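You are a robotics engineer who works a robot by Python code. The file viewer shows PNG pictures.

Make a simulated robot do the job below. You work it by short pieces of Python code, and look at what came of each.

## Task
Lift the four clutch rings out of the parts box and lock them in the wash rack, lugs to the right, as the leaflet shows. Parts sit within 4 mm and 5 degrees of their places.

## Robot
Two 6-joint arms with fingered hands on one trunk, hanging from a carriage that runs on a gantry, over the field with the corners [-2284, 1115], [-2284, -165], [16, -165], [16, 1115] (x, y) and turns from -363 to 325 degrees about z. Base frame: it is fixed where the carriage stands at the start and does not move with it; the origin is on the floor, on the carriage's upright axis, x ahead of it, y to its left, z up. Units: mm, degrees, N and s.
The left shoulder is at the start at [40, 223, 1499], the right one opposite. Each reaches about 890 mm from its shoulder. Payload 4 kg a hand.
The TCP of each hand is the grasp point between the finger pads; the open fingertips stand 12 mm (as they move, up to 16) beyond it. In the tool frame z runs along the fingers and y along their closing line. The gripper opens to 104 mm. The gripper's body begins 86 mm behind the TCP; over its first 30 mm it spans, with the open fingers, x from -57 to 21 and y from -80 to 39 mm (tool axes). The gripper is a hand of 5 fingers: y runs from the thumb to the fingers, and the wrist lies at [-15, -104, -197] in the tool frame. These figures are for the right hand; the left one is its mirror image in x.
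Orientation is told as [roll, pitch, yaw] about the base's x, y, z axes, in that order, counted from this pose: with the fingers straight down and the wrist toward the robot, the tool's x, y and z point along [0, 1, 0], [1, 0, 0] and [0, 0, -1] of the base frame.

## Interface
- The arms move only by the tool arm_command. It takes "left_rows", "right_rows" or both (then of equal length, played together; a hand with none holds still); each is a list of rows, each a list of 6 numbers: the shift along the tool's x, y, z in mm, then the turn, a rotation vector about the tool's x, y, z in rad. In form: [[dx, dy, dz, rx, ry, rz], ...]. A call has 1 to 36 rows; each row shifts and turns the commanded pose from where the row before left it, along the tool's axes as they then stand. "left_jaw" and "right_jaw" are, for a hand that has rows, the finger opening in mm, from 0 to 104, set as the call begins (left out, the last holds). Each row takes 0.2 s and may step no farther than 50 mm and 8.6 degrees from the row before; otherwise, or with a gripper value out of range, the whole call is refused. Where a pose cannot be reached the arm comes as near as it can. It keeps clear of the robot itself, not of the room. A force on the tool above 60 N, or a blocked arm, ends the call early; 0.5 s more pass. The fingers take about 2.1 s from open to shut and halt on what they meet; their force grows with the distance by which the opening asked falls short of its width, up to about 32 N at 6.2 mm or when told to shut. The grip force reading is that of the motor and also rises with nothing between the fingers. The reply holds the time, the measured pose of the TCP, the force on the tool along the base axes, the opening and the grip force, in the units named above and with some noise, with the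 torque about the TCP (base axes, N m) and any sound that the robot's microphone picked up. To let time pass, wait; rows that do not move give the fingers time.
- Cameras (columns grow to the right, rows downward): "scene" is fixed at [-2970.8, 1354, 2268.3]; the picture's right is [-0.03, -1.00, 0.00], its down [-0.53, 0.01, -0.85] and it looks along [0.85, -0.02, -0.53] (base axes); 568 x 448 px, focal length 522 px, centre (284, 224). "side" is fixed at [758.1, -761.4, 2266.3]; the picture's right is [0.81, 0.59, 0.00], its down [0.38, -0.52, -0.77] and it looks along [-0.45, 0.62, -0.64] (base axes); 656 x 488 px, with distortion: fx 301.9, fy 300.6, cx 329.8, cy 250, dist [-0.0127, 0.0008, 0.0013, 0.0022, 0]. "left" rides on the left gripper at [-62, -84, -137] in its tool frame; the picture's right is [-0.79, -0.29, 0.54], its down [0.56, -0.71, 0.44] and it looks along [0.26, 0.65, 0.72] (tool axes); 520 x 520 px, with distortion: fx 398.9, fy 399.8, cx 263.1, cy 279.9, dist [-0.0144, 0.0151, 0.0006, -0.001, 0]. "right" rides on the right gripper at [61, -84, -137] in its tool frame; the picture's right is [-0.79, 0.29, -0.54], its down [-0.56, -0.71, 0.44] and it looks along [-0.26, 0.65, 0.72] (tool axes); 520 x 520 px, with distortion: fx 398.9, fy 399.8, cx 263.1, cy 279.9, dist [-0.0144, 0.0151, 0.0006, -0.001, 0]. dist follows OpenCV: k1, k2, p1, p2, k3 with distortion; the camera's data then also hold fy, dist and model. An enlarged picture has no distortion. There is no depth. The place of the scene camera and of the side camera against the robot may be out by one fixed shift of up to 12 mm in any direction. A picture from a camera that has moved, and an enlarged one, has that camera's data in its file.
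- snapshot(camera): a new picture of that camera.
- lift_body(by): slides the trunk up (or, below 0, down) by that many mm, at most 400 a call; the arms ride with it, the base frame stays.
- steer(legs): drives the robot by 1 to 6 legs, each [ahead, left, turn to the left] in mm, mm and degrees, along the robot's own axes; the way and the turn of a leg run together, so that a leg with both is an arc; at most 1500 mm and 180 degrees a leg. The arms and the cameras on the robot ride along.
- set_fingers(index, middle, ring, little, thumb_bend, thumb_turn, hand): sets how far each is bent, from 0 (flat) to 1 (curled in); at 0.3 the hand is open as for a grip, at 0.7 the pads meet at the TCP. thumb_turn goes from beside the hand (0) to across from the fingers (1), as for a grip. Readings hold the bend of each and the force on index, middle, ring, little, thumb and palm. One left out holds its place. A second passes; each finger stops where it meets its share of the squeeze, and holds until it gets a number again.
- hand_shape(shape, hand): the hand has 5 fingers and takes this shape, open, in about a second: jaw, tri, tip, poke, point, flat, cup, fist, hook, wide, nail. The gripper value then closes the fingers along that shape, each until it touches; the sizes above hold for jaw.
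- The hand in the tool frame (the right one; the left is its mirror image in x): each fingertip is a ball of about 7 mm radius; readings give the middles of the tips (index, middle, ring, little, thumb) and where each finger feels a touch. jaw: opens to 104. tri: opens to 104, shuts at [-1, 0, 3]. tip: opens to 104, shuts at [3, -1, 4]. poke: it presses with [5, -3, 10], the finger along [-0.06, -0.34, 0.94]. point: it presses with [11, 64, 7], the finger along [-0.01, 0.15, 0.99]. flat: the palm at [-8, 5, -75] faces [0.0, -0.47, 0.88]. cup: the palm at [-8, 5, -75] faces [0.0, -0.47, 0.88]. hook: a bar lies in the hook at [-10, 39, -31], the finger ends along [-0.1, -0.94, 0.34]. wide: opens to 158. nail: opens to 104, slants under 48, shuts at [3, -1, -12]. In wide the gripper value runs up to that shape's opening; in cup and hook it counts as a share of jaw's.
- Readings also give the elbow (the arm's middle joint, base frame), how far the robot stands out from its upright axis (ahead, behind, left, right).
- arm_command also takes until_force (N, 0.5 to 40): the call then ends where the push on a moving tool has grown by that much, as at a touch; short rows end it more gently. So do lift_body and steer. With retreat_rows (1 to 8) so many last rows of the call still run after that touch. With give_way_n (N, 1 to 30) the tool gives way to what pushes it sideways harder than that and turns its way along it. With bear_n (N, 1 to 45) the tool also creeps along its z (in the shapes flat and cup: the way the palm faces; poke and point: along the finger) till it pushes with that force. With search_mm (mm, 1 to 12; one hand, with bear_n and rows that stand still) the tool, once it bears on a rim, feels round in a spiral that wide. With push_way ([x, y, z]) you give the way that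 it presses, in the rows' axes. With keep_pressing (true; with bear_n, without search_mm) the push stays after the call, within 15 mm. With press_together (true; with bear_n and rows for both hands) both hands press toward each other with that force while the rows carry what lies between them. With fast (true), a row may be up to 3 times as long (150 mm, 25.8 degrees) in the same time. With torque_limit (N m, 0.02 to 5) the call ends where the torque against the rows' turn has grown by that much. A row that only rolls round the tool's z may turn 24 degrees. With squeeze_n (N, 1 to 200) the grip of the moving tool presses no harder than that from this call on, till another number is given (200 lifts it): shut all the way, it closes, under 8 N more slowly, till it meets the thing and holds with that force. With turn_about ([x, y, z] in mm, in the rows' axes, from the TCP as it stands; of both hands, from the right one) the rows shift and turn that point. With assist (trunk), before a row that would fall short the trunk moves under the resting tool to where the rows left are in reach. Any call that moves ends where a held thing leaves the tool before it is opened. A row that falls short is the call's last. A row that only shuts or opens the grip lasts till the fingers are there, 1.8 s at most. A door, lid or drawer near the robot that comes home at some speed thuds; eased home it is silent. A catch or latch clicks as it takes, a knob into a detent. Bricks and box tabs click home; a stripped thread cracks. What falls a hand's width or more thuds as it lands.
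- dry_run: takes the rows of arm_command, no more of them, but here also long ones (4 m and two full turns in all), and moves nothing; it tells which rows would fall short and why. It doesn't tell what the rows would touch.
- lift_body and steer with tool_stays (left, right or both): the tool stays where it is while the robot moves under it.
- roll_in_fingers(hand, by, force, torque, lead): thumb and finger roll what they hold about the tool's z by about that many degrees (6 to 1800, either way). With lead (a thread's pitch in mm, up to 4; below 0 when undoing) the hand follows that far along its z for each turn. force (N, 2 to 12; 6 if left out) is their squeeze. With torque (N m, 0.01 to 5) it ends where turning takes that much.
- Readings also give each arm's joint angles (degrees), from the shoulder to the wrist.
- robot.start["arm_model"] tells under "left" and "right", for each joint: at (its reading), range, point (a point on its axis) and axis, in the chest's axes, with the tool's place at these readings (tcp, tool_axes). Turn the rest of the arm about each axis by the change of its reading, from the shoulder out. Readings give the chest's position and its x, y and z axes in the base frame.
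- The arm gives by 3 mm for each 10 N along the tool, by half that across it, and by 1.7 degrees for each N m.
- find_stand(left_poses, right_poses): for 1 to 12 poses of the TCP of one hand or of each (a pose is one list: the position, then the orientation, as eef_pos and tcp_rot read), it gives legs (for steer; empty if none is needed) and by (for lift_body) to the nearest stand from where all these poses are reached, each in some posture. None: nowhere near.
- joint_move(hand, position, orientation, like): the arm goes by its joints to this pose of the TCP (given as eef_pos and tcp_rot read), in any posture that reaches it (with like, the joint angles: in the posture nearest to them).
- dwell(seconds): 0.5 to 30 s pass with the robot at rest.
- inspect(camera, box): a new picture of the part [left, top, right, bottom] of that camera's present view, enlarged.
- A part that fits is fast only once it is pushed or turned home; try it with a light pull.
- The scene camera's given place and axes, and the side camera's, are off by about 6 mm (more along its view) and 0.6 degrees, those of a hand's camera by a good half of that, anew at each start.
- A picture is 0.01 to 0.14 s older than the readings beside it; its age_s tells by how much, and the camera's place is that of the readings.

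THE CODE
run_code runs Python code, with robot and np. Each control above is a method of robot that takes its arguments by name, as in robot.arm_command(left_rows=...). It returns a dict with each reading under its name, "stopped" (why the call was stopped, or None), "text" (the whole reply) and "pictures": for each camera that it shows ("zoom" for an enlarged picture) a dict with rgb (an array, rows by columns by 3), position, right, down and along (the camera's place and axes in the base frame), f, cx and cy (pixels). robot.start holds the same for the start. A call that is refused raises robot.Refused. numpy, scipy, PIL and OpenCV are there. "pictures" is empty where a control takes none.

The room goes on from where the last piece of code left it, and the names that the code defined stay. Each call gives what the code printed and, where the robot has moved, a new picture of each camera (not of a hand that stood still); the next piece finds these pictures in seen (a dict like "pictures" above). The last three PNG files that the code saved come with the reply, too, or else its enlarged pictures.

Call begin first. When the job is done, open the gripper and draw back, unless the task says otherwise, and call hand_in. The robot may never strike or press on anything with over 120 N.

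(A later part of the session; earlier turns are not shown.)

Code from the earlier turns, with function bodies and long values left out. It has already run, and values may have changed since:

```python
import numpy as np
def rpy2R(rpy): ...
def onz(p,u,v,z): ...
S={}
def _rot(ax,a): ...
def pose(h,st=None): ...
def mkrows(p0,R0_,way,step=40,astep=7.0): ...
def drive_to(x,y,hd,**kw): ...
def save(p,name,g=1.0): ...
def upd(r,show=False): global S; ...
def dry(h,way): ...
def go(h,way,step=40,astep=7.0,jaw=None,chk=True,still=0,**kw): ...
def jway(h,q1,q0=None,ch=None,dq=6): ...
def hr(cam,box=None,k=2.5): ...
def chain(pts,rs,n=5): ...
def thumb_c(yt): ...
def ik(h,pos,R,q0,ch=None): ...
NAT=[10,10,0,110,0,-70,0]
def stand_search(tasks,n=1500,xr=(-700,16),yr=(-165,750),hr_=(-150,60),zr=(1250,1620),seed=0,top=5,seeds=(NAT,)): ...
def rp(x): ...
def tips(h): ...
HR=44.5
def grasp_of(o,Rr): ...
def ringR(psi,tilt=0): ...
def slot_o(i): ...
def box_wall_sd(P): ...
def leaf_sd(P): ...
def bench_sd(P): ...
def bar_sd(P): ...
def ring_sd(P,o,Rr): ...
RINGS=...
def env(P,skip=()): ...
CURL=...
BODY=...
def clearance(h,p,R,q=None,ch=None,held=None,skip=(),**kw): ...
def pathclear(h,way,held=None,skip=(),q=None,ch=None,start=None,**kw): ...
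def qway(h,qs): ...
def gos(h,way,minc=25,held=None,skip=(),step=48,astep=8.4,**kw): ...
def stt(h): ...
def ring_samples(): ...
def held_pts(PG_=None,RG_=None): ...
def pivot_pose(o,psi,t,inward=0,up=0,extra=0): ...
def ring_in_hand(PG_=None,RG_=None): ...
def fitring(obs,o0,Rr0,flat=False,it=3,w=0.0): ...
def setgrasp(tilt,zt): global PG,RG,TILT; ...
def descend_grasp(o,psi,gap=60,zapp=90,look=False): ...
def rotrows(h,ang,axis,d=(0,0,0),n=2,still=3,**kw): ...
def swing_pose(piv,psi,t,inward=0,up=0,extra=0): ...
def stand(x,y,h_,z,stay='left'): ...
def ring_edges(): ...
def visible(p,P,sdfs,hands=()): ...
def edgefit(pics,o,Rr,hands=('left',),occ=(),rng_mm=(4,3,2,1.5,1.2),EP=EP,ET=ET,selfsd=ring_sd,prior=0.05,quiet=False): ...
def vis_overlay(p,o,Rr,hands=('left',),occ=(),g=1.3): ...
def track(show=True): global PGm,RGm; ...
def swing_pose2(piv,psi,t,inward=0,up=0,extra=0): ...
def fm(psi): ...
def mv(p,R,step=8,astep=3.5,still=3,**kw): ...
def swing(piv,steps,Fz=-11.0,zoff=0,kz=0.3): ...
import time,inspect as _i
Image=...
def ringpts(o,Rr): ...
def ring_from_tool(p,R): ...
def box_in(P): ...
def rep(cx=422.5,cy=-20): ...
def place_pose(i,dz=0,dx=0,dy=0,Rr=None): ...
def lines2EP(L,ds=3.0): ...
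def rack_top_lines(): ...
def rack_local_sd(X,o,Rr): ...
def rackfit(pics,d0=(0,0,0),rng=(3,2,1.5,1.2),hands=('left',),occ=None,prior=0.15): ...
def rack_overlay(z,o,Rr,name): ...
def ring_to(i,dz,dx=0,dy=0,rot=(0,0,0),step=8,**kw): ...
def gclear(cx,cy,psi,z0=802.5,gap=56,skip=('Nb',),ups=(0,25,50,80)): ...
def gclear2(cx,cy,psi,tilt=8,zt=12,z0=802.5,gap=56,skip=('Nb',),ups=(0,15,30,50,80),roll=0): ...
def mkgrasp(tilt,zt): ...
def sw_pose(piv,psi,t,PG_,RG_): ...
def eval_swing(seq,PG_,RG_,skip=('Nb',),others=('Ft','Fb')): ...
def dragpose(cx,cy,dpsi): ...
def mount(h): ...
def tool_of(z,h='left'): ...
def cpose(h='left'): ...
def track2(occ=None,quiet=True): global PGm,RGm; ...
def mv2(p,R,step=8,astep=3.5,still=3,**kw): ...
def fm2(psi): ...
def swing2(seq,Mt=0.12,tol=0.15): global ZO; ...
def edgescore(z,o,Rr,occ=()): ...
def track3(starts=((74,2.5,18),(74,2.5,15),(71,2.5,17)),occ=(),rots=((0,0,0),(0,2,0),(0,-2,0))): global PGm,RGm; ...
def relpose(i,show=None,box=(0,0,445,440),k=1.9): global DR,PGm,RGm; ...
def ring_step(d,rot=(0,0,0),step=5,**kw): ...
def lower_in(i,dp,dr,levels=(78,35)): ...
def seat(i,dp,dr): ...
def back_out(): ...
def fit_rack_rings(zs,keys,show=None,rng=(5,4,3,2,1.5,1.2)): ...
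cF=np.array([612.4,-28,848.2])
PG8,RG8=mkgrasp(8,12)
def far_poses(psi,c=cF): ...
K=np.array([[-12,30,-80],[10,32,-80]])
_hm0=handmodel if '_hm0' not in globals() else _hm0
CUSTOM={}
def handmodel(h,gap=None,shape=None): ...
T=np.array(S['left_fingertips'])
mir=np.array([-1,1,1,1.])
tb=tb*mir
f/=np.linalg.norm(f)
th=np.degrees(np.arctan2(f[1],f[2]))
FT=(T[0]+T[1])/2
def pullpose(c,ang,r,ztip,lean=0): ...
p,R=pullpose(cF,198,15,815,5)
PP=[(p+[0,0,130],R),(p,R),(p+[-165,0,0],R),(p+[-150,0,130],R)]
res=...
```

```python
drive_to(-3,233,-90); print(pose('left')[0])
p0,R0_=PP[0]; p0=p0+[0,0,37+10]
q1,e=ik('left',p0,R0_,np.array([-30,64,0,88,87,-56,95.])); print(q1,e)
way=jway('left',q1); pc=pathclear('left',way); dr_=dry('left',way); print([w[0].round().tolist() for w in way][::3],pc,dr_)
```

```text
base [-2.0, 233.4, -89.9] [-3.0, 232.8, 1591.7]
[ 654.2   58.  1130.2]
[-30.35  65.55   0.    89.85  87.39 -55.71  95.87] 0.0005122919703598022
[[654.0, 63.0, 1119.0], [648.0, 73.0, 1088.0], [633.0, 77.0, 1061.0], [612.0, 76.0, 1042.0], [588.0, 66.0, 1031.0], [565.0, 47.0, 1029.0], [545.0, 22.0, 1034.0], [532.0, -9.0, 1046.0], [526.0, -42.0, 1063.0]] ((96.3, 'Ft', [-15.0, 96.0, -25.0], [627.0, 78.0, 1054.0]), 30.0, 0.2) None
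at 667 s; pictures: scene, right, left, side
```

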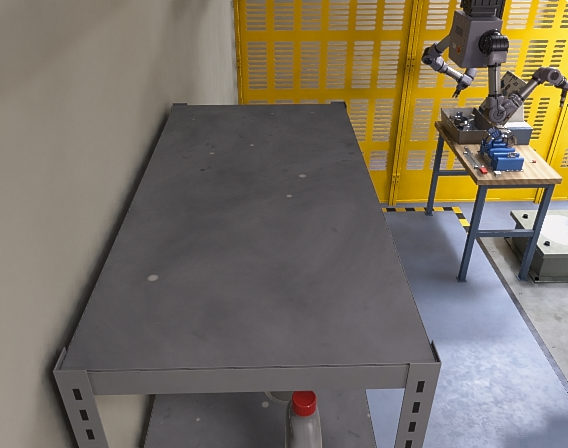

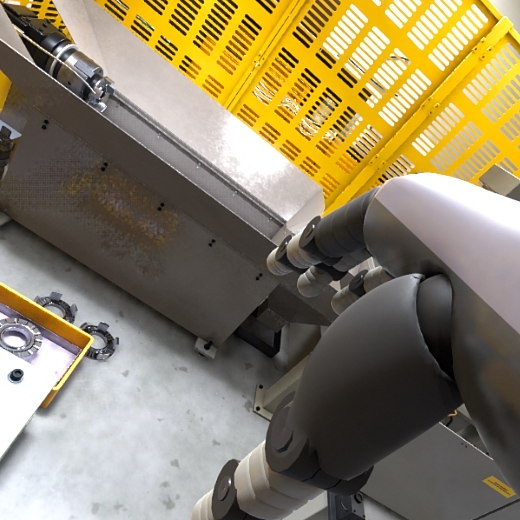

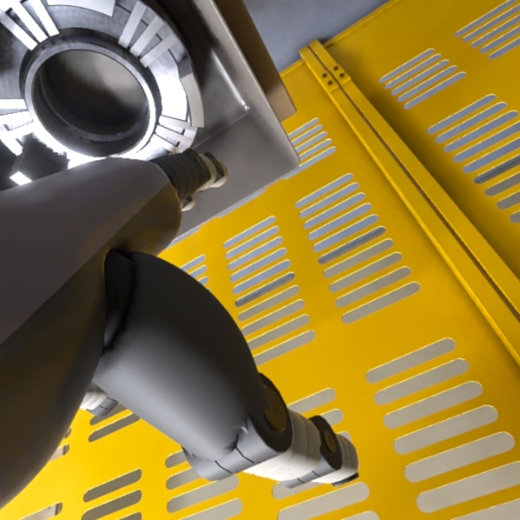

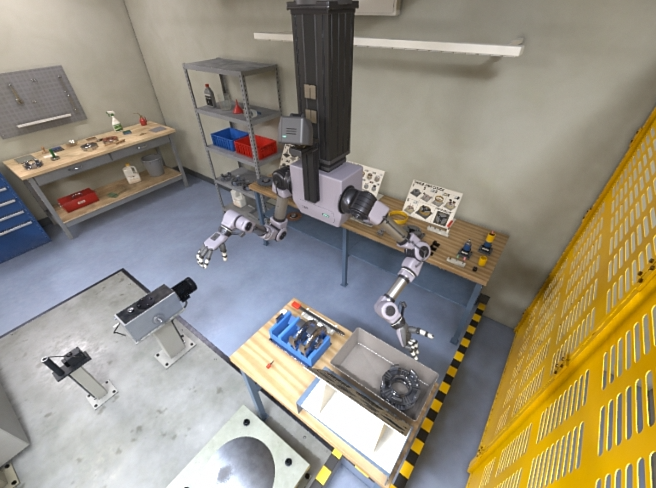

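```python
go('left',way,step=48,astep=8.4,chk=False); upd(robot.lift_body(by=float(1554-S['chest position'][2]))); upd(robot.dwell(seconds=0.5))
print(pose('left')[0],S['left_bend'])
z=hr('left',[100,0,520,420],2.2)
o,Rr=edgefit([z],*RINGS['Ft'],occ=[box_wall_sd],rng_mm=(6,4,3,2,1.5,1.2)); print(o,np.degrees(np.arctan2(Rr[1,0],Rr[0,0])),np.degrees(np.arccos(Rr[2,2])))
Image.fromarray(vis_overlay(z,o,Rr,occ=[box_wall_sd])).save('/tmp/a.png')
```

```text
[ 527.2  -52.1 1032.3] [0.0, 0.0, 1.0, 1.0, 0.45, 0.94]
edgefit n 171 inlier 0.76
[613.98 -28.   845.81] 66.85808573272246 0.7536788172153813
at 674 s; pictures: scene, right, left, side, a.png
```

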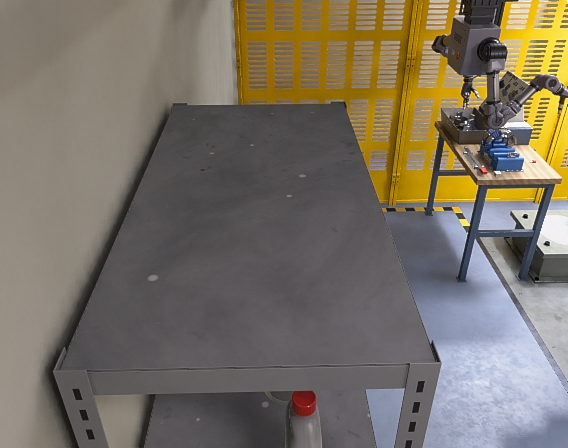

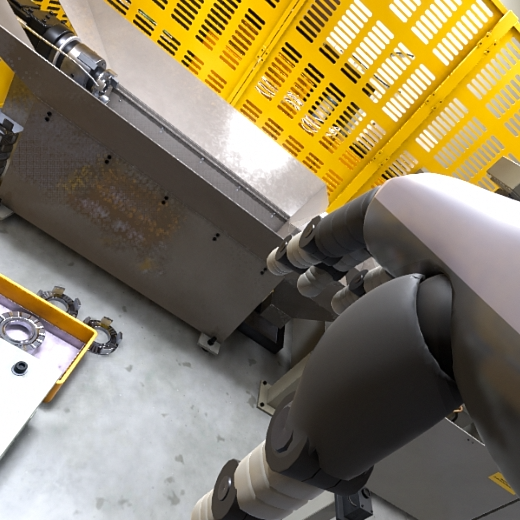

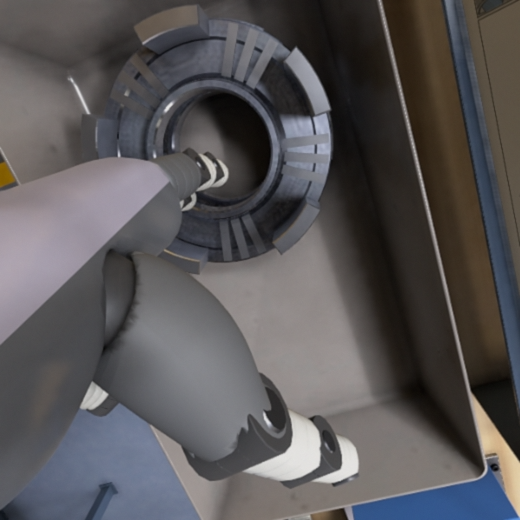

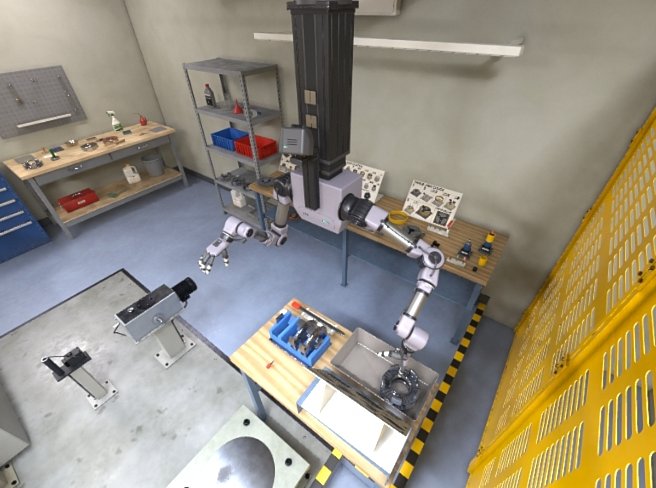

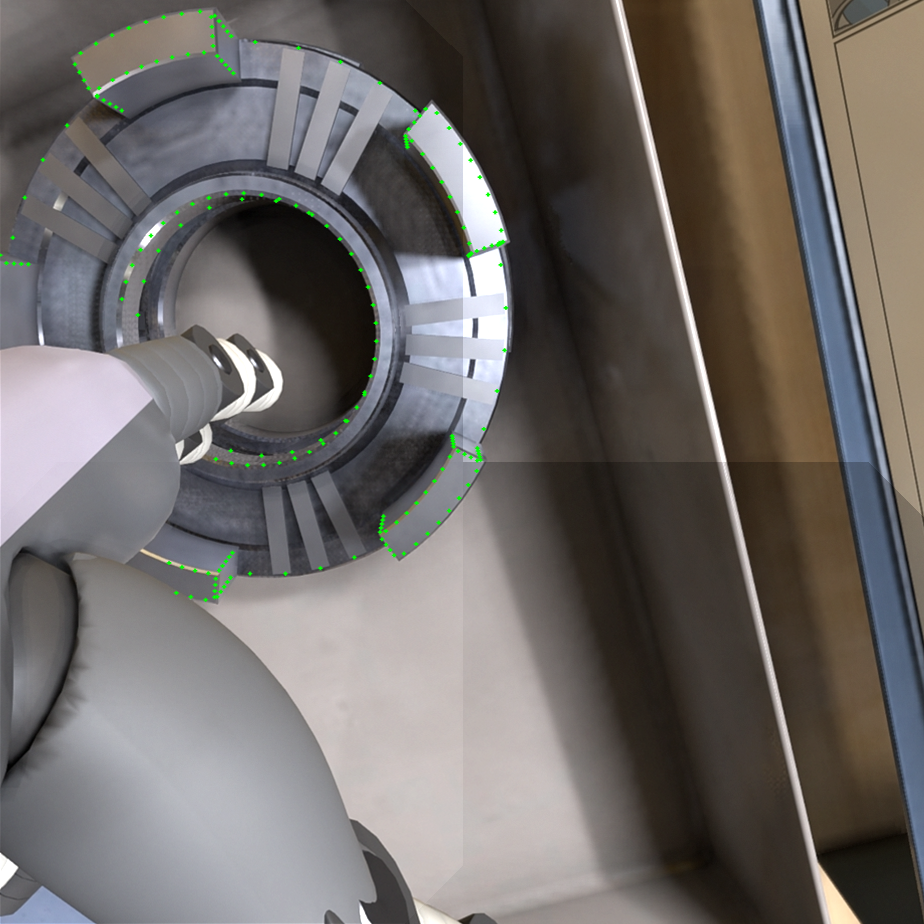

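```python
cF=np.array([613.3,-28,848.2]); p,R=pullpose(cF,198,15,815,5)
go('left',(p+[0,0,60],R),step=20,still=0); go('left',(p+[0,0,15],R),step=8,until_force=4,chk=False); assert not S['stopped']
go('left',(p,R),step=3,until_force=4,chk=False,still=2); print(S['stopped'],tips('left')[:2].round(1),S['left_finger forces'])
assert not S['stopped']
for dx in (-17,-8,-15):
    p,R=pose('left'); upd(robot.arm_command(left_rows=mkrows(p,R,[(p+[dx,0,0],R)],3,2)+[[0.]*6]*3,until_force=18)); print(S['stopped'],S.get('left_mean force'),S['left_finger forces'],S['left_bend'],tips('left')[:2].round(1))
    if S['stopped']: break
z=hr('left',[100,0,520,420],2.2); save(z,'/tmp/a.png')
```

```text
None [[603.5 -44.2 826.5]
 [596.7 -19.7 815. ]] [0.0, 0.1, 0.1, 0.1, 0.0, 0.1]
None [0.22, -0.48, -0.17] [0.1, 0.0, 0.0, 0.0, 0.0, 0.1] [0.0, 0.0, 1.0, 1.0, 0.45, 0.94] [[587.9 -45.6 826.5]
 [581.2 -21.1 815.1]]
None [3.14, -0.05, -0.27] [0.1, 4.0, 0.0, 0.0, 0.1, 0.1] [0.01, 0.0, 1.0, 1.0, 0.45, 0.94] [[580.  -45.  829.2]
 [577.4 -19.7 816.6]]
None [10.61, -0.68, -2.32] [0.0, 9.7, 0.1, 0.0, 0.1, 0.0] [0.0, 0.0, 1.0, 1.0, 0.45, 0.94] [[572.  -44.2 830.2]
 [569.1 -19.9 818.5]]
at 685 s; pictures: scene, left, side, a.png
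```

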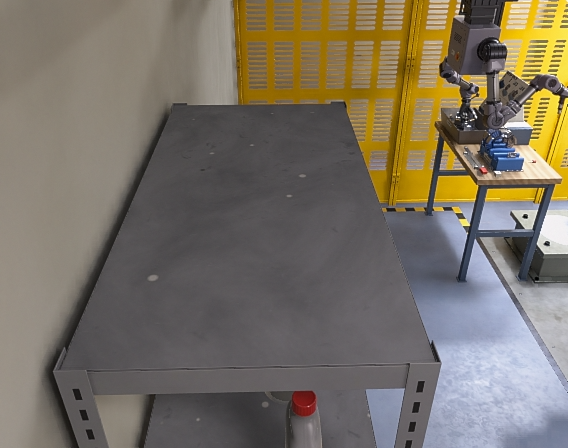

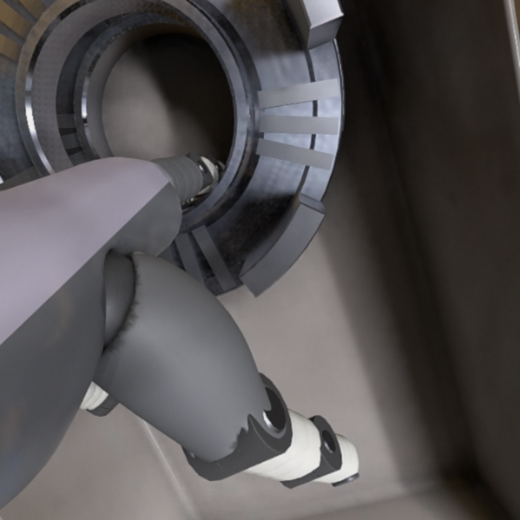

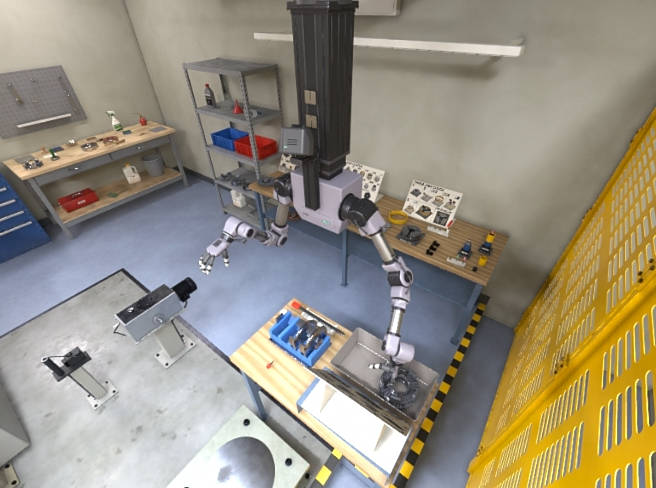

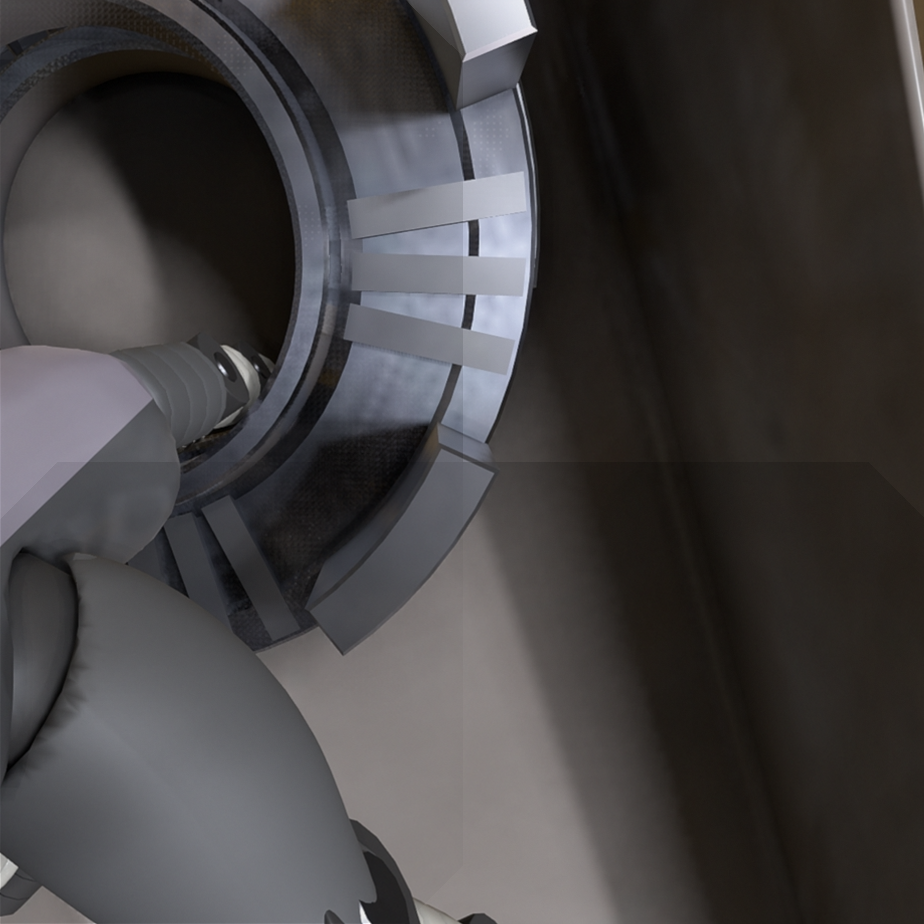

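```python
for d in ([-20,-1,-4.5],[-60,-3,0],[-60,-2,0]):
    p,R=pose('left'); upd(robot.arm_command(left_rows=mkrows(p,R,[(p+d,R)],5,2)+[[0.]*6]*3,until_force=15)); print(S['stopped'],S.get('left_mean force'),S['left_finger forces'],tips('left')[:2].round(1))
    if S['stopped'] or tips('left')[1,2]>822: break
```

```text
None [13.43, 0.36, 3.39] [1.3, 11.0, 0.0, 0.0, 0.0, 0.1] [[557.5 -46.9 828.7]
 [556.6 -20.6 817.8]]
None [7.53, 0.11, 0.95] [0.0, 3.9, 0.0, 0.1, 0.0, 0.0] [[490.4 -48.8 829. ]
 [483.  -24.9 817.1]]
None [9.61, 0.04, 0.23] [0.4, 9.5, 0.0, 0.0, 0.1, 0.0] [[434.4 -51.1 830. ]
 [428.5 -26.3 818.1]]
at 695 s; pictures: scene, left, side
```

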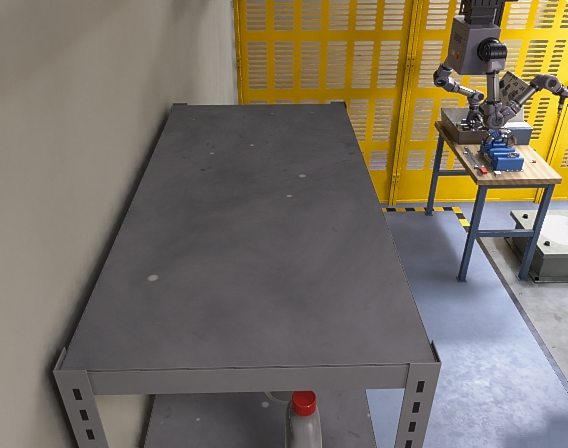

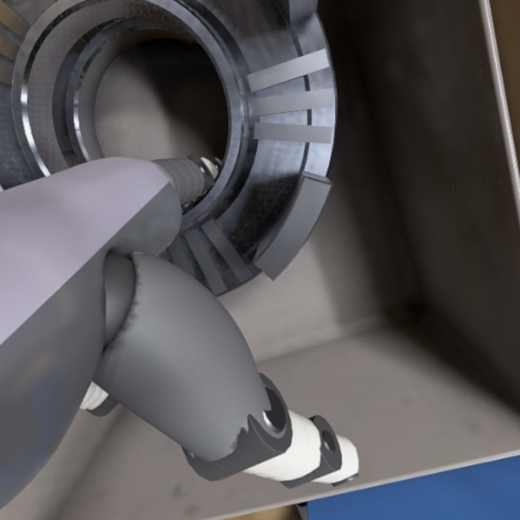

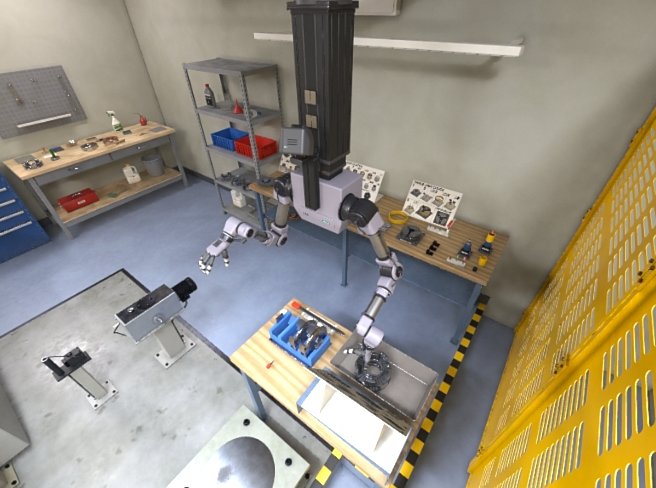

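```python
p,R=pose('left'); go('left',(p+[27,0,2],R),step=6,chk=False,still=1); print(tips('left')[:2].round(1),S['left_finger forces'])
RINGS['Ft']=(np.array([465,-27,848.2]),ringR(74)); RINGS['Fb']=(np.array([465,-27,803.6]),ringR(0))
p,R=pose('left'); go('left',(p+[0,0,125],R),step=12,until_force=5,still=1); assert not S['stopped']
z1=hr('left',[100,0,520,420],2.2)
def fit_flat(zs,c,psis,occ,hands=('left',)):
    res=[]
    for ps in psis:
        o,Rr=edgefit(zs,c,ringR(ps),occ=occ,hands=hands,rng_mm=(6,4,3,2,1.5,1.2),quiet=True); res.append((np.mean([edgescore(z,o,Rr,occ) for z in zs]),o,Rr))
    res.sort(key=lambda a:-a[0])
    for s_,o,Rr in res[:3]: print(round(s_,3),o.round(1),np.degrees(np.arctan2(Rr[1,0],Rr[0,0])).round(1),np.degrees(np.arccos(Rr[2,2])).round(1))
    return res[0][1:]
oT,RT=fit_flat([z1],RINGS['Ft'][0],(66,70,74,78,82),[box_wall_sd])
Image.fromarray(vis_overlay(z1,oT,RT,occ=[box_wall_sd])).save('/tmp/a.png')
p,R=pose('left'); gos('left',(p+[190,40,0],R),step=30,still=2)
z2=hr('left',[150,100,520,520],2.2); save(z2,'/tmp/b.png',1.3)
```

```text
!! off by 7.1
[[451.4 -50.8 828.6]
 [444.3 -26.5 818.4]] [0.1, 0.1, 0.1, 0.0, 0.0, 0.1]
0.134 [464.6 -30.9 847. ] 76.1 0.2
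0.133 [464.6 -30.9 847.1] 76.1 0.1
0.133 [464.5 -30.9 847.3] 76.1 0.1
clear ((43.2, 'Ft', [10.0, 106.0, -19.0], [471.0, -38.0, 1020.0]), 29.1, 0.0)
at 704 s; pictures: scene, left, side, a.png, b.png
```

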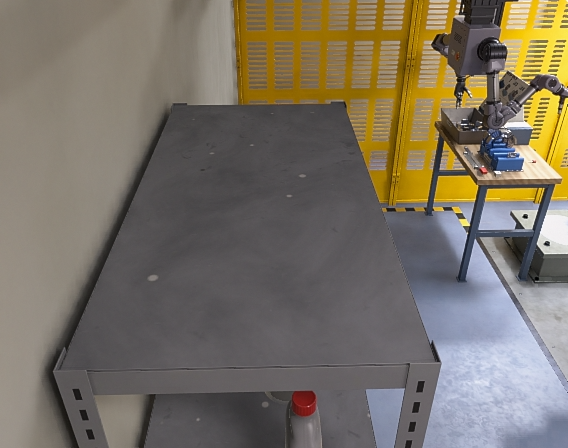

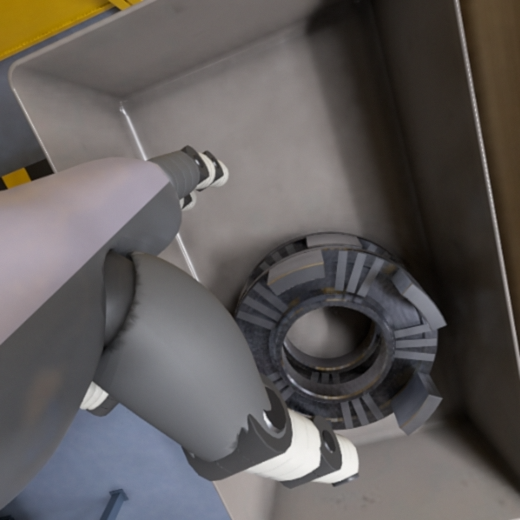

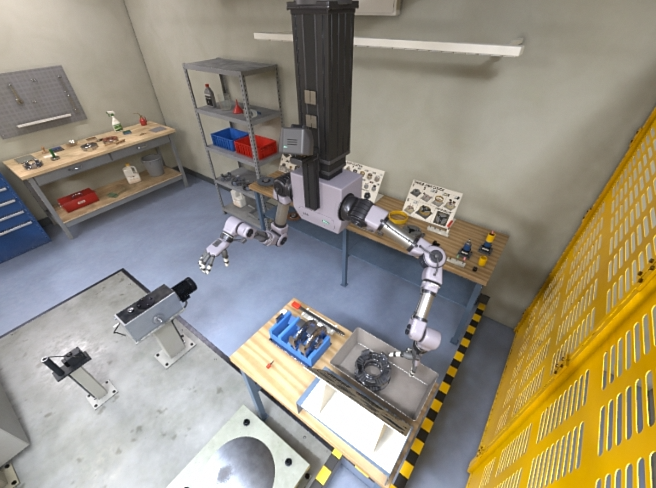

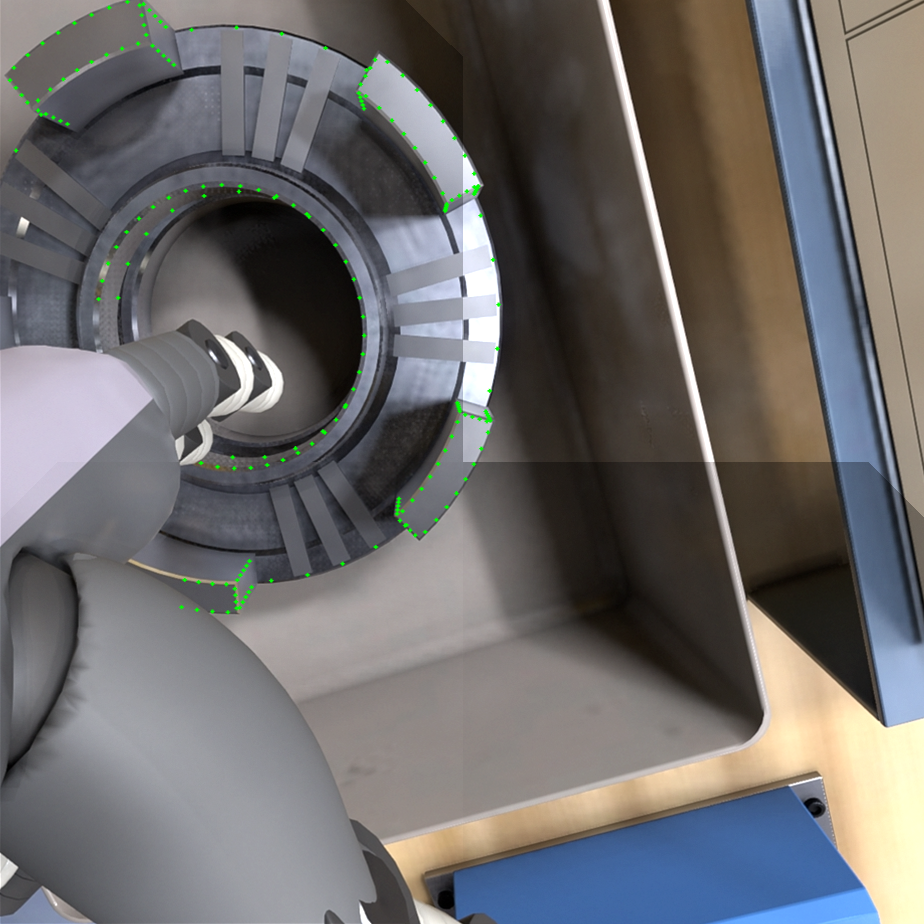

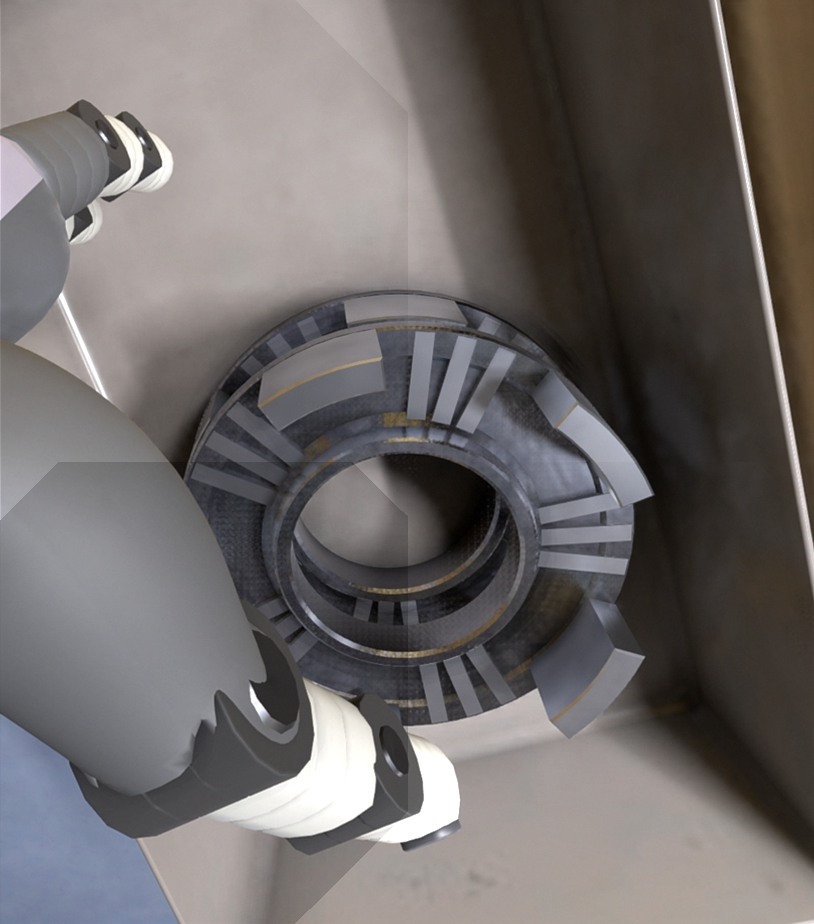

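```python
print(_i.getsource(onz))
oT2,RT2=edgefit([z2],oT,RT,occ=[box_wall_sd]); print(oT2,np.degrees(np.arctan2(RT2[1,0],RT2[0,0])))
for uv in [(345,298),(455,303)]:
    P=onz(z2,uv,oT2[2]-HR+10.7); P=np.array(P).ravel(); d=P-oT2; print(P,np.hypot(d[0],d[1]),np.degrees(np.arctan2(d[1],d[0])))
z3=hr('left',[220,210,460,450],3.8)
occ=[box_wall_sd,lambda X:ring_sd(X,oT2,RT2)]
oB,RB=fit_flat([z3],oT2-[0,0,HR],(-22,-19,-16,-13),occ)
Image.fromarray(vis_overlay(z3,oB,RB,occ=occ,g=1.6)).save('/tmp/a.png')
```

```text
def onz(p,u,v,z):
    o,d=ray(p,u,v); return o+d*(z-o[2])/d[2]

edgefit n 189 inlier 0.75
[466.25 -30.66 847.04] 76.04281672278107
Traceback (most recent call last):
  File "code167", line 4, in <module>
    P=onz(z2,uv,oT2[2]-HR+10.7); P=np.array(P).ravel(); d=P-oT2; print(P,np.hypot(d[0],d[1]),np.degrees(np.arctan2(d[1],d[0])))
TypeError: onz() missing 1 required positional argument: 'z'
at 704 s; pictures: none, as the robot has not moved
```

```python
an=[]
for uv in [(345,298),(455,303)]:
    P=onz(z2,*uv,oT2[2]-HR+10.7); d=P-oT2; an.append(np.degrees(np.arctan2(d[1],d[0]))); print(P,np.hypot(d[0],d[1]),an[-1])
z3=hr('left',[220,210,460,450],3.8); a0=np.mean(an)
occ=[box_wall_sd,lambda X:ring_sd(X,oT2,RT2)]
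oB,RB=fit_flat([z3],oT2-[0,0,HR],(a0-3,a0,a0+3),occ)
Image.fromarray(vis_overlay(z3,oB,RB,occ=occ,g=1.6)).save('/tmp/a.png')
```

```text
[558.02 -37.72 813.24] 92.03896335180251 -4.399687163026102
[541.64 -79.37 813.24] 89.76039891009498 -32.86693920711481
0.105 [473.  -31.  814.7] -18.4 2.1
0.104 [473.4 -31.  815.2] -18.4 2.3
0.104 [473.4 -31.  815.2] -18.4 2.3
at 704 s; pictures: a.png
```

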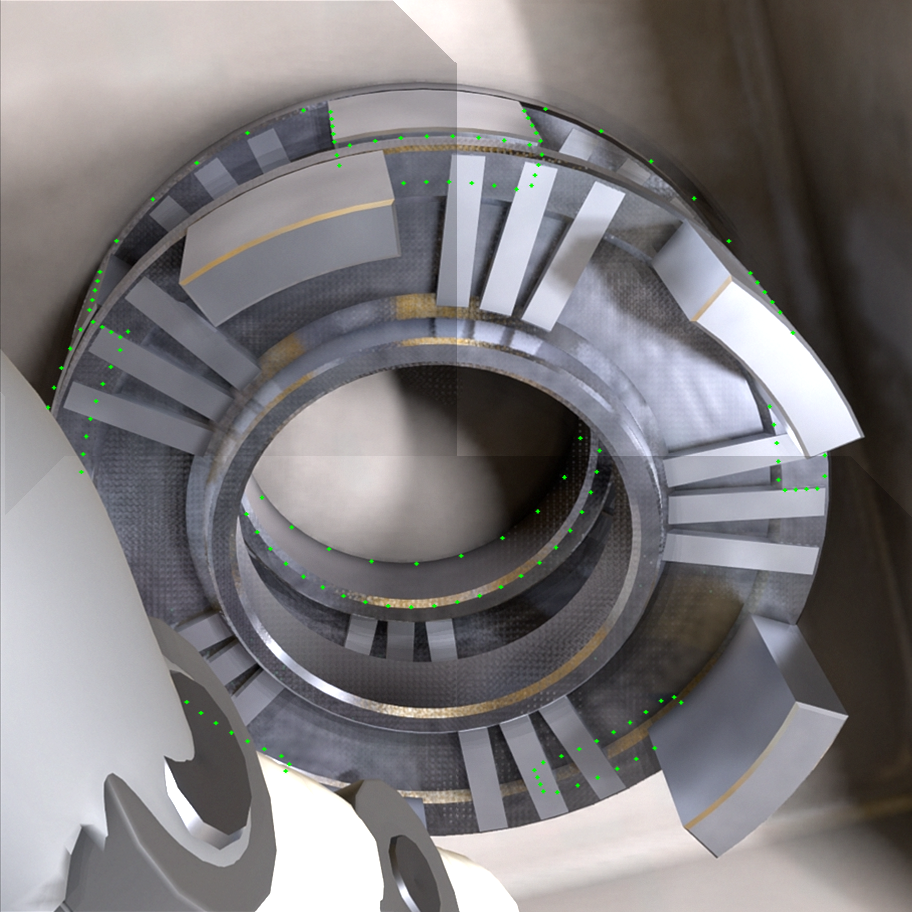

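```python
FLAT=np.array([.02,.02,8,8,8,.02])
for zz,oTT in ((z3,oT2),(z1,oT)):
    occ=[box_wall_sd,lambda X:ring_sd(X,oTT,RT2)]
    oB,RB=edgefit([zz],oTT-[0,0,HR],ringR(-18.4),occ=occ,hands=(),prior=FLAT,rng_mm=(4,3,2,1.5,1.2)); print(oB,oB-oTT,np.degrees(np.arctan2(RB[1,0],RB[0,0])))
    Image.fromarray(vis_overlay(zz,oB,RB,occ=occ,g=1.6,hands=())).save('/tmp/a.png' if zz is z3 else '/tmp/b.png')
cT=np.array([465.5,-30.8,847.8]); RINGS['Ft']=(cT,ringR(4.1))
pv=np.array([466.5,-31,848.])-ringR(17.5)[:,0]*83.2; print(pv)
seqF=[(pv,17.5,t) for t in (0,8,16,25,35,45,55,65,74,82)]+[(pv+[10,3,12],17.5,87),(pv+[30,8,115],17.5,90)]
RINGS['Fb']=(np.array([466.5,-31,803.5]),ringR(-18.4))
eval_swing(seqF,PG8,RG8,skip=('Ft',),others=())
g0=(cT+ringR(4.1)@PG8,ringR(4.1)@RG8); ps=[sw_pose(*s_,PG8,RG8)[:2] for s_ in seqF]
res=stand_search([('left',[g0,(g0[0]+[0,0,80],g0[1]),ps[0],ps[4],ps[7],ps[9],ps[-1]])],n=500,xr=(-150,16),yr=(-50,350),hr_=(-110,-55),zr=(1400,1620),seeds=(np.array([0,40,0,60,70,-60,-100]),),top=3)
for m,s_,qs in res: print(round(m,1),s_.round(0),[q.round(0).astype(int).tolist() for q in qs[0]])
```

```text
edgefit n 64 inlier 0.64
[467.14 -31.95 802.62] [  0.9   -1.3  -44.42] -16.84998002335775
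edgefit n 50 inlier 0.66
[465.43 -28.94 802.57] [  0.84   1.96 -44.46] -18.43888715418047
[387.15 -56.02 848.  ]
[387. -56. 848.] 17.5 0 tcp [534.  -9. 860.] ring-wall 31 ring-rings 999 hand (29.3, 'Fb', [-8.0, 27.0, 4.0])
[387. -56. 848.] 17.5 8 tcp [531. -10. 881.] ring-wall 32 ring-rings 999 hand (39.5, 'Fb', [-1.0, -28.0, 3.0])
[387. -56. 848.] 17.5 16 tcp [525. -11. 902.] ring-wall 31 ring-rings 999 hand (55.5, 'Fb', [10.0, 27.0, 4.0])
[387. -56. 848.] 17.5 25 tcp [515. -15. 924.] ring-wall 31 ring-rings 999 hand (74.5, 'Fb', [10.0, 27.0, 4.0])
[387. -56. 848.] 17.5 35 tcp [501. -19. 946.] ring-wall 29 ring-rings 999 hand (96.0, 'Fb', [-8.0, 27.0, 4.0])
[387. -56. 848.] 17.5 45 tcp [483. -25. 966.] ring-wall 27 ring-rings 999 hand (99.4, 'box', [45.0, 18.0, -48.0])
[387. -56. 848.] 17.5 55 tcp [462. -31. 981.] ring-wall 24 ring-rings 999 hand (100.4, 'box', [45.0, 18.0, -48.0])
[387. -56. 848.] 17.5 65 tcp [439. -39. 993.] ring-wall 21 ring-rings 999 hand (98.3, 'box', [45.0, 18.0, -48.0])
[387. -56. 848.] 17.5 74 tcp [ 416.  -46. 1000.] ring-wall 18 ring-rings 999 hand (81.8, 'box', [10.0, 43.0, -47.0])
[387. -56. 848.] 17.5 82 tcp [ 396.  -52. 1002.] ring-wall 16 ring-rings 999 hand (66.6, 'box', [10.0, 43.0, -47.0])
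[397. -53. 860.] 17.5 87 tcp [ 393.  -53. 1015.] ring-wall 20 ring-rings 999 hand (72.4, 'box', [10.0, 43.0, -47.0])
[417. -48. 963.] 17.5 90 tcp [ 405.  -51. 1117.] ring-wall 78 ring-rings 999 hand (148.9, 'leaflet', [46.0, 27.0, -81.0])
5.9 [  16.  140.  -95. 1539.] [[-4, 42, 0, 30, 96, -83, -147], [-33, 58, 0, 69, 119, -71, -130], [-14, 44, 0, 38, 112, -75, -139], [-53, 55, 0, 109, 51, -44, -55], [-33, 14, 0, 115, -5, -92, -60], [-24, -4, 0, 102, -38, -94, -66], [-23, -6, 0, 117, -50, -107, -79]]
5.5 [  10.  154.  -93. 1516.] [[-8, 45, 0, 43, 99, -83, -138], [-32, 61, 0, 72, 119, -71, -127], [-18, 47, 0, 48, 112, -73, -132], [-53, 61, 0, 111, 53, -44, -51], [-29, 15, 0, 117, -4, -97, -63], [-21, -4, 0, 105, -39, -97, -70], [-19, -6, 0, 118, -51, -110, -84]]
5.2 [ -55.   79.  -77. 1474.] [[16, 42, 0, 28, 74, -97, -147], [-9, 56, 0, 66, 100, -94, -126], [3, 47, 0, 40, 92, -90, -135], [-44, 69, 0, 111, 65, -52, -68], [-25, 19, 0, 122, -2, -100, -78], [-21, -5, 0, 112, -41, -93, -88], [-17, -7, 0, 125, -53, -103, -102]]
at 704 s; pictures: a.png, b.png
```

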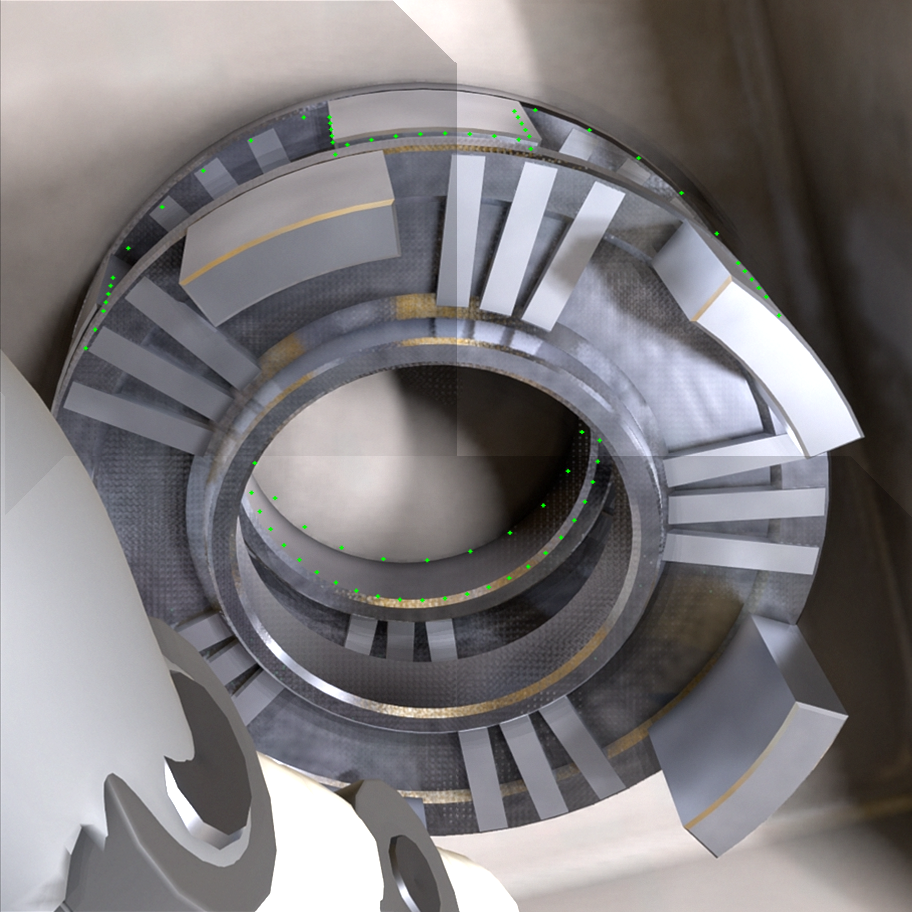

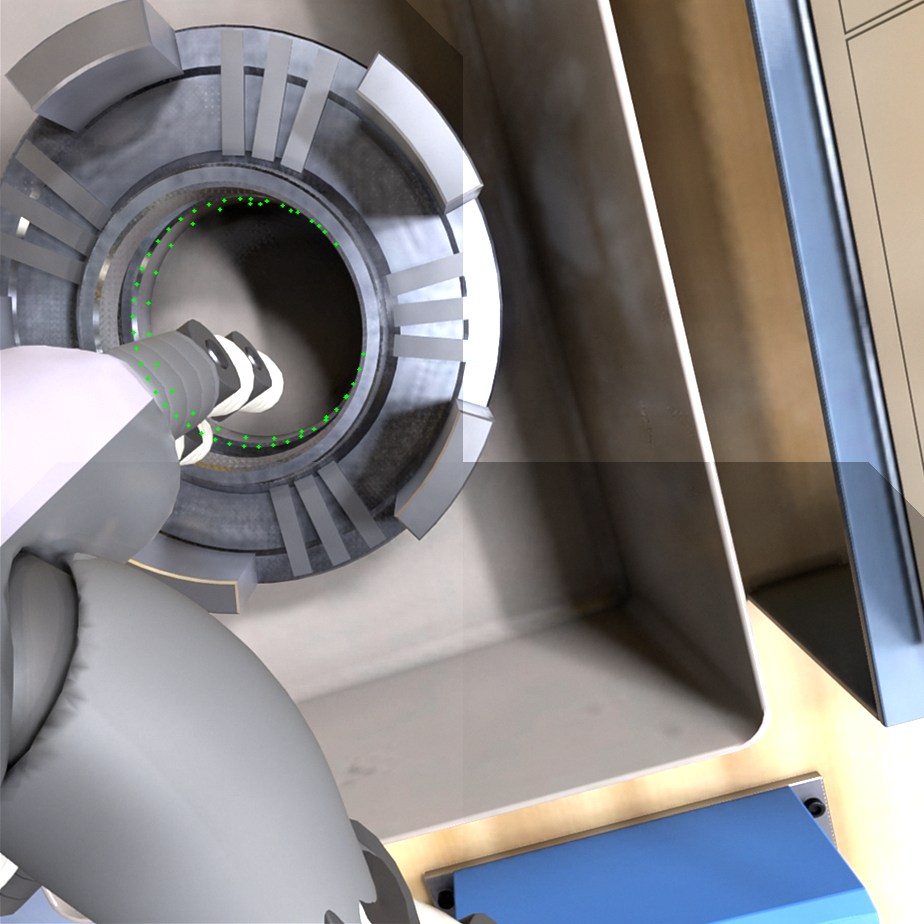

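```python
RINGS['Fb']=(np.array([466.3,-30.6,803.5]),ringR(-18.4))
seqF=[(pv,17.5,t) for t in (0,8,16,25,35,45,55,65,74)]+[(pv+[35,10,14],17.5,82),(pv+[70,20,50],17.5,88),(pv+[95,30,115],17.5,90)]
ps=[sw_pose(*s_,PG8,RG8)[:2] for s_ in seqF]
res=stand_search([('left',[g0,(g0[0]+[0,0,70],g0[1]),ps[0],ps[2],ps[4],ps[6],ps[8],ps[9],ps[10],ps[-1]])],n=400,xr=(-100,16),yr=(0,300),hr_=(-105,-65),zr=(1440,1620),seeds=(np.array([0,40,0,60,70,-60,-100]),),top=3)
for m,s_,qs in res: print(round(m,1),s_.round(0),[q.round(0).astype(int).tolist() for q in qs[0]])
print(S['left_joint angles'],pose('left')[0])
```

```text
10.8 [ -39.   58.  -75. 1492.] [[14, 40, 0, 32, 73, -96, -146], [-7, 51, 0, 66, 94, -95, -127], [3, 44, 0, 41, 89, -89, -136], [-25, 55, 0, 85, 89, -67, -106], [-38, 58, 0, 111, 58, -61, -73], [-30, 30, 0, 122, 16, -91, -72], [-23, -1, 0, 115, -29, -93, -89], [-23, -1, 0, 113, -38, -91, -88], [-23, 1, 0, 116, -42, -94, -90], [-22, 7, 0, 125, -40, -104, -95]]
10.5 [   6.   87.  -88. 1533.] [[-6, 42, 0, 38, 93, -85, -145], [-28, 55, 0, 69, 111, -76, -130], [-14, 44, 0, 42, 106, -77, -139], [-42, 55, 0, 86, 98, -48, -107], [-52, 55, 0, 111, 50, -46, -60], [-41, 28, 0, 120, 13, -81, -59], [-30, 0, 0, 112, -28, -90, -73], [-30, -1, 0, 110, -36, -91, -72], [-30, 1, 0, 112, -40, -95, -73], [-32, 6, 0, 124, -38, -104, -77]]
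10.5 [  16.   90.  -90. 1538.] [[-10, 42, 0, 41, 96, -82, -144], [-32, 55, 0, 70, 114, -72, -131], [-17, 44, 0, 43, 110, -75, -139], [-44, 55, 0, 87, 99, -45, -107], [-54, 53, 0, 111, 48, -45, -58], [-43, 27, 0, 120, 12, -80, -57], [-31, -1, 0, 112, -28, -90, -70], [-31, -1, 0, 109, -36, -91, -69], [-31, 0, 0, 112, -40, -95, -70], [-34, 5, 0, 124, -38, -104, -75]]
[-33.1, 67.1, 0.0, 82.1, 95.5, -53.8, 85.2] [ 565.   -17.8 1018.9]
at 704 s; pictures: none, as the robot has not moved
```

```python
upd(robot.lift_body(by=60.)); CUSTOM.clear(); upd(robot.hand_shape(shape='tri',hand='left')); upd(robot.arm_command(left_rows=[[0.]*6]*6,left_jaw=58)); print(S['left_shape'],S['left_fingertips'])
drive_to(-3,233,-84); drive_to(-10,80,-84); print(pose('left')[0])
setgrasp(8,12); p0,R0_=grasp_of(cT,ringR(4.1)); dzb=S['chest position'][2]-1522; p0=p0+[0,0,75+dzb]
q1,e=ik('left',p0,R0_,np.array([-20,54,0,69,105,-80,-130.])); print(q1,e)
way=jway('left',q1); pc=pathclear('left',way); dr_=dry('left',way); print([w[0].round().tolist() for w in way][::4],pc,dr_)
```

```text
tri [[-9.8, 35.7, 4.2], [10.2, 36.3, 3.8], [25.7, -7.0, -54.9], [43.1, -9.8, -60.9], [-0.1, -37.8, 3.3]]
base [-5.8, 232.9, -84.0] [-3.3, 232.6, 1614.3]
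base [-8.7, 82.1, -83.9] [-9.4, 78.9, 1613.5]
[ 581.8 -112.9 1080.1]
[ -22.94   55.54    0.     68.95  106.87  -80.65 -128.69] 0.005543140365621583
[[576.0, -109.0, 1079.0], [561.0, -89.0, 1077.0], [550.0, -68.0, 1075.0], [544.0, -47.0, 1071.0], [541.0, -30.0, 1065.0], [541.0, -17.0, 1058.0], [542.0, -11.0, 1049.0], [541.0, -11.0, 1039.0], [537.0, -17.0, 1031.0]] ((119.0, 'Ft', [-1.0, -36.0, 3.0], [531.0, -25.0, 1026.0]), 32.9, 0.1) None
at 711 s; pictures: scene, right, left, side
```

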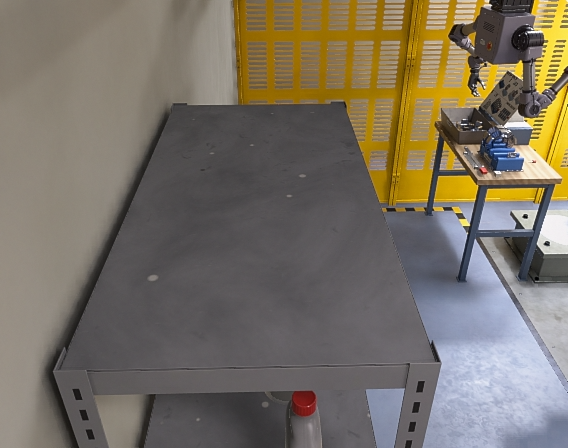

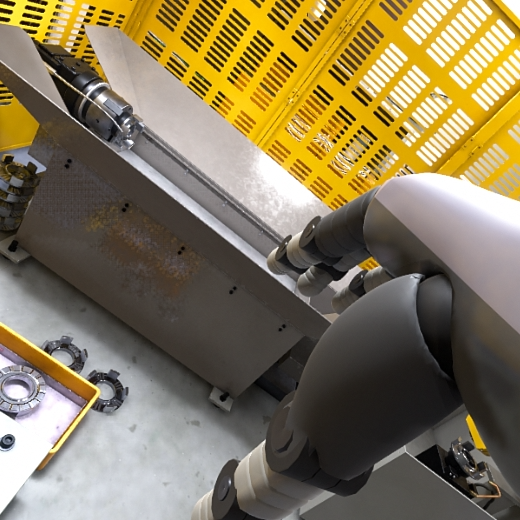

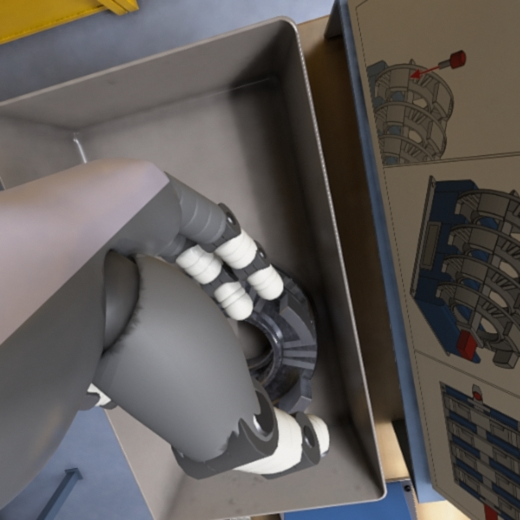

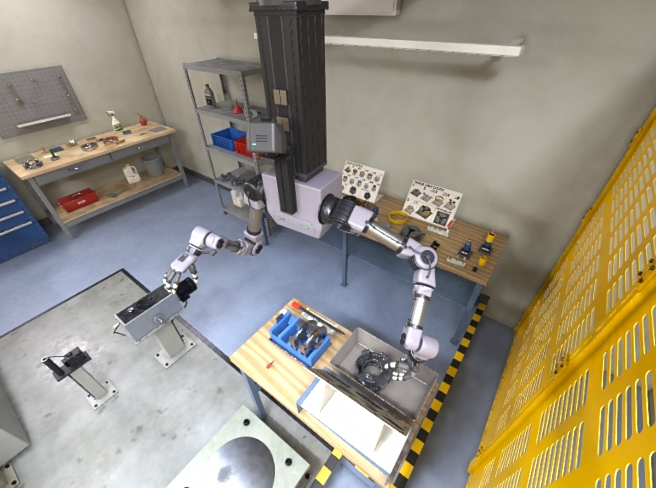

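```python
go('left',way,step=48,astep=8.4,chk=False); upd(robot.lift_body(by=float(1522-S['chest position'][2]))); upd(robot.dwell(seconds=0.5))
print(pose('left')[0],S['left_joint angles'])
z=hr('left',[140,60,520,460],2.2)
o,Rr=edgefit([z],*RINGS['Ft'],occ=[box_wall_sd],rng_mm=(6,4,3,2,1.5,1.2)); print(o,np.degrees(np.arctan2(Rr[1,0],Rr[0,0])),np.degrees(np.arccos(Rr[2,2])))
o2,Rr2=edgefit([z],np.r_[o[:2],848],ringR(4.1),occ=[box_wall_sd],prior=FLAT); print(o2,np.degrees(np.arctan2(Rr2[1,0],Rr2[0,0])))
Image.fromarray(vis_overlay(z,o,Rr,occ=[box_wall_sd])).save('/tmp/a.png')
```

```text
[529.  -24.5 934.5] [-22.7, 55.0, 0.0, 68.7, 106.4, -80.8, -129.0]
edgefit n 158 inlier 0.78
[465.25 -29.58 848.42] 4.557987006439157 0.1899678050774638
edgefit n 159 inlier 0.79
[464.98 -29.52 848.05] 4.489116867346661
at 721 s; pictures: scene, right, left, side, a.png
```

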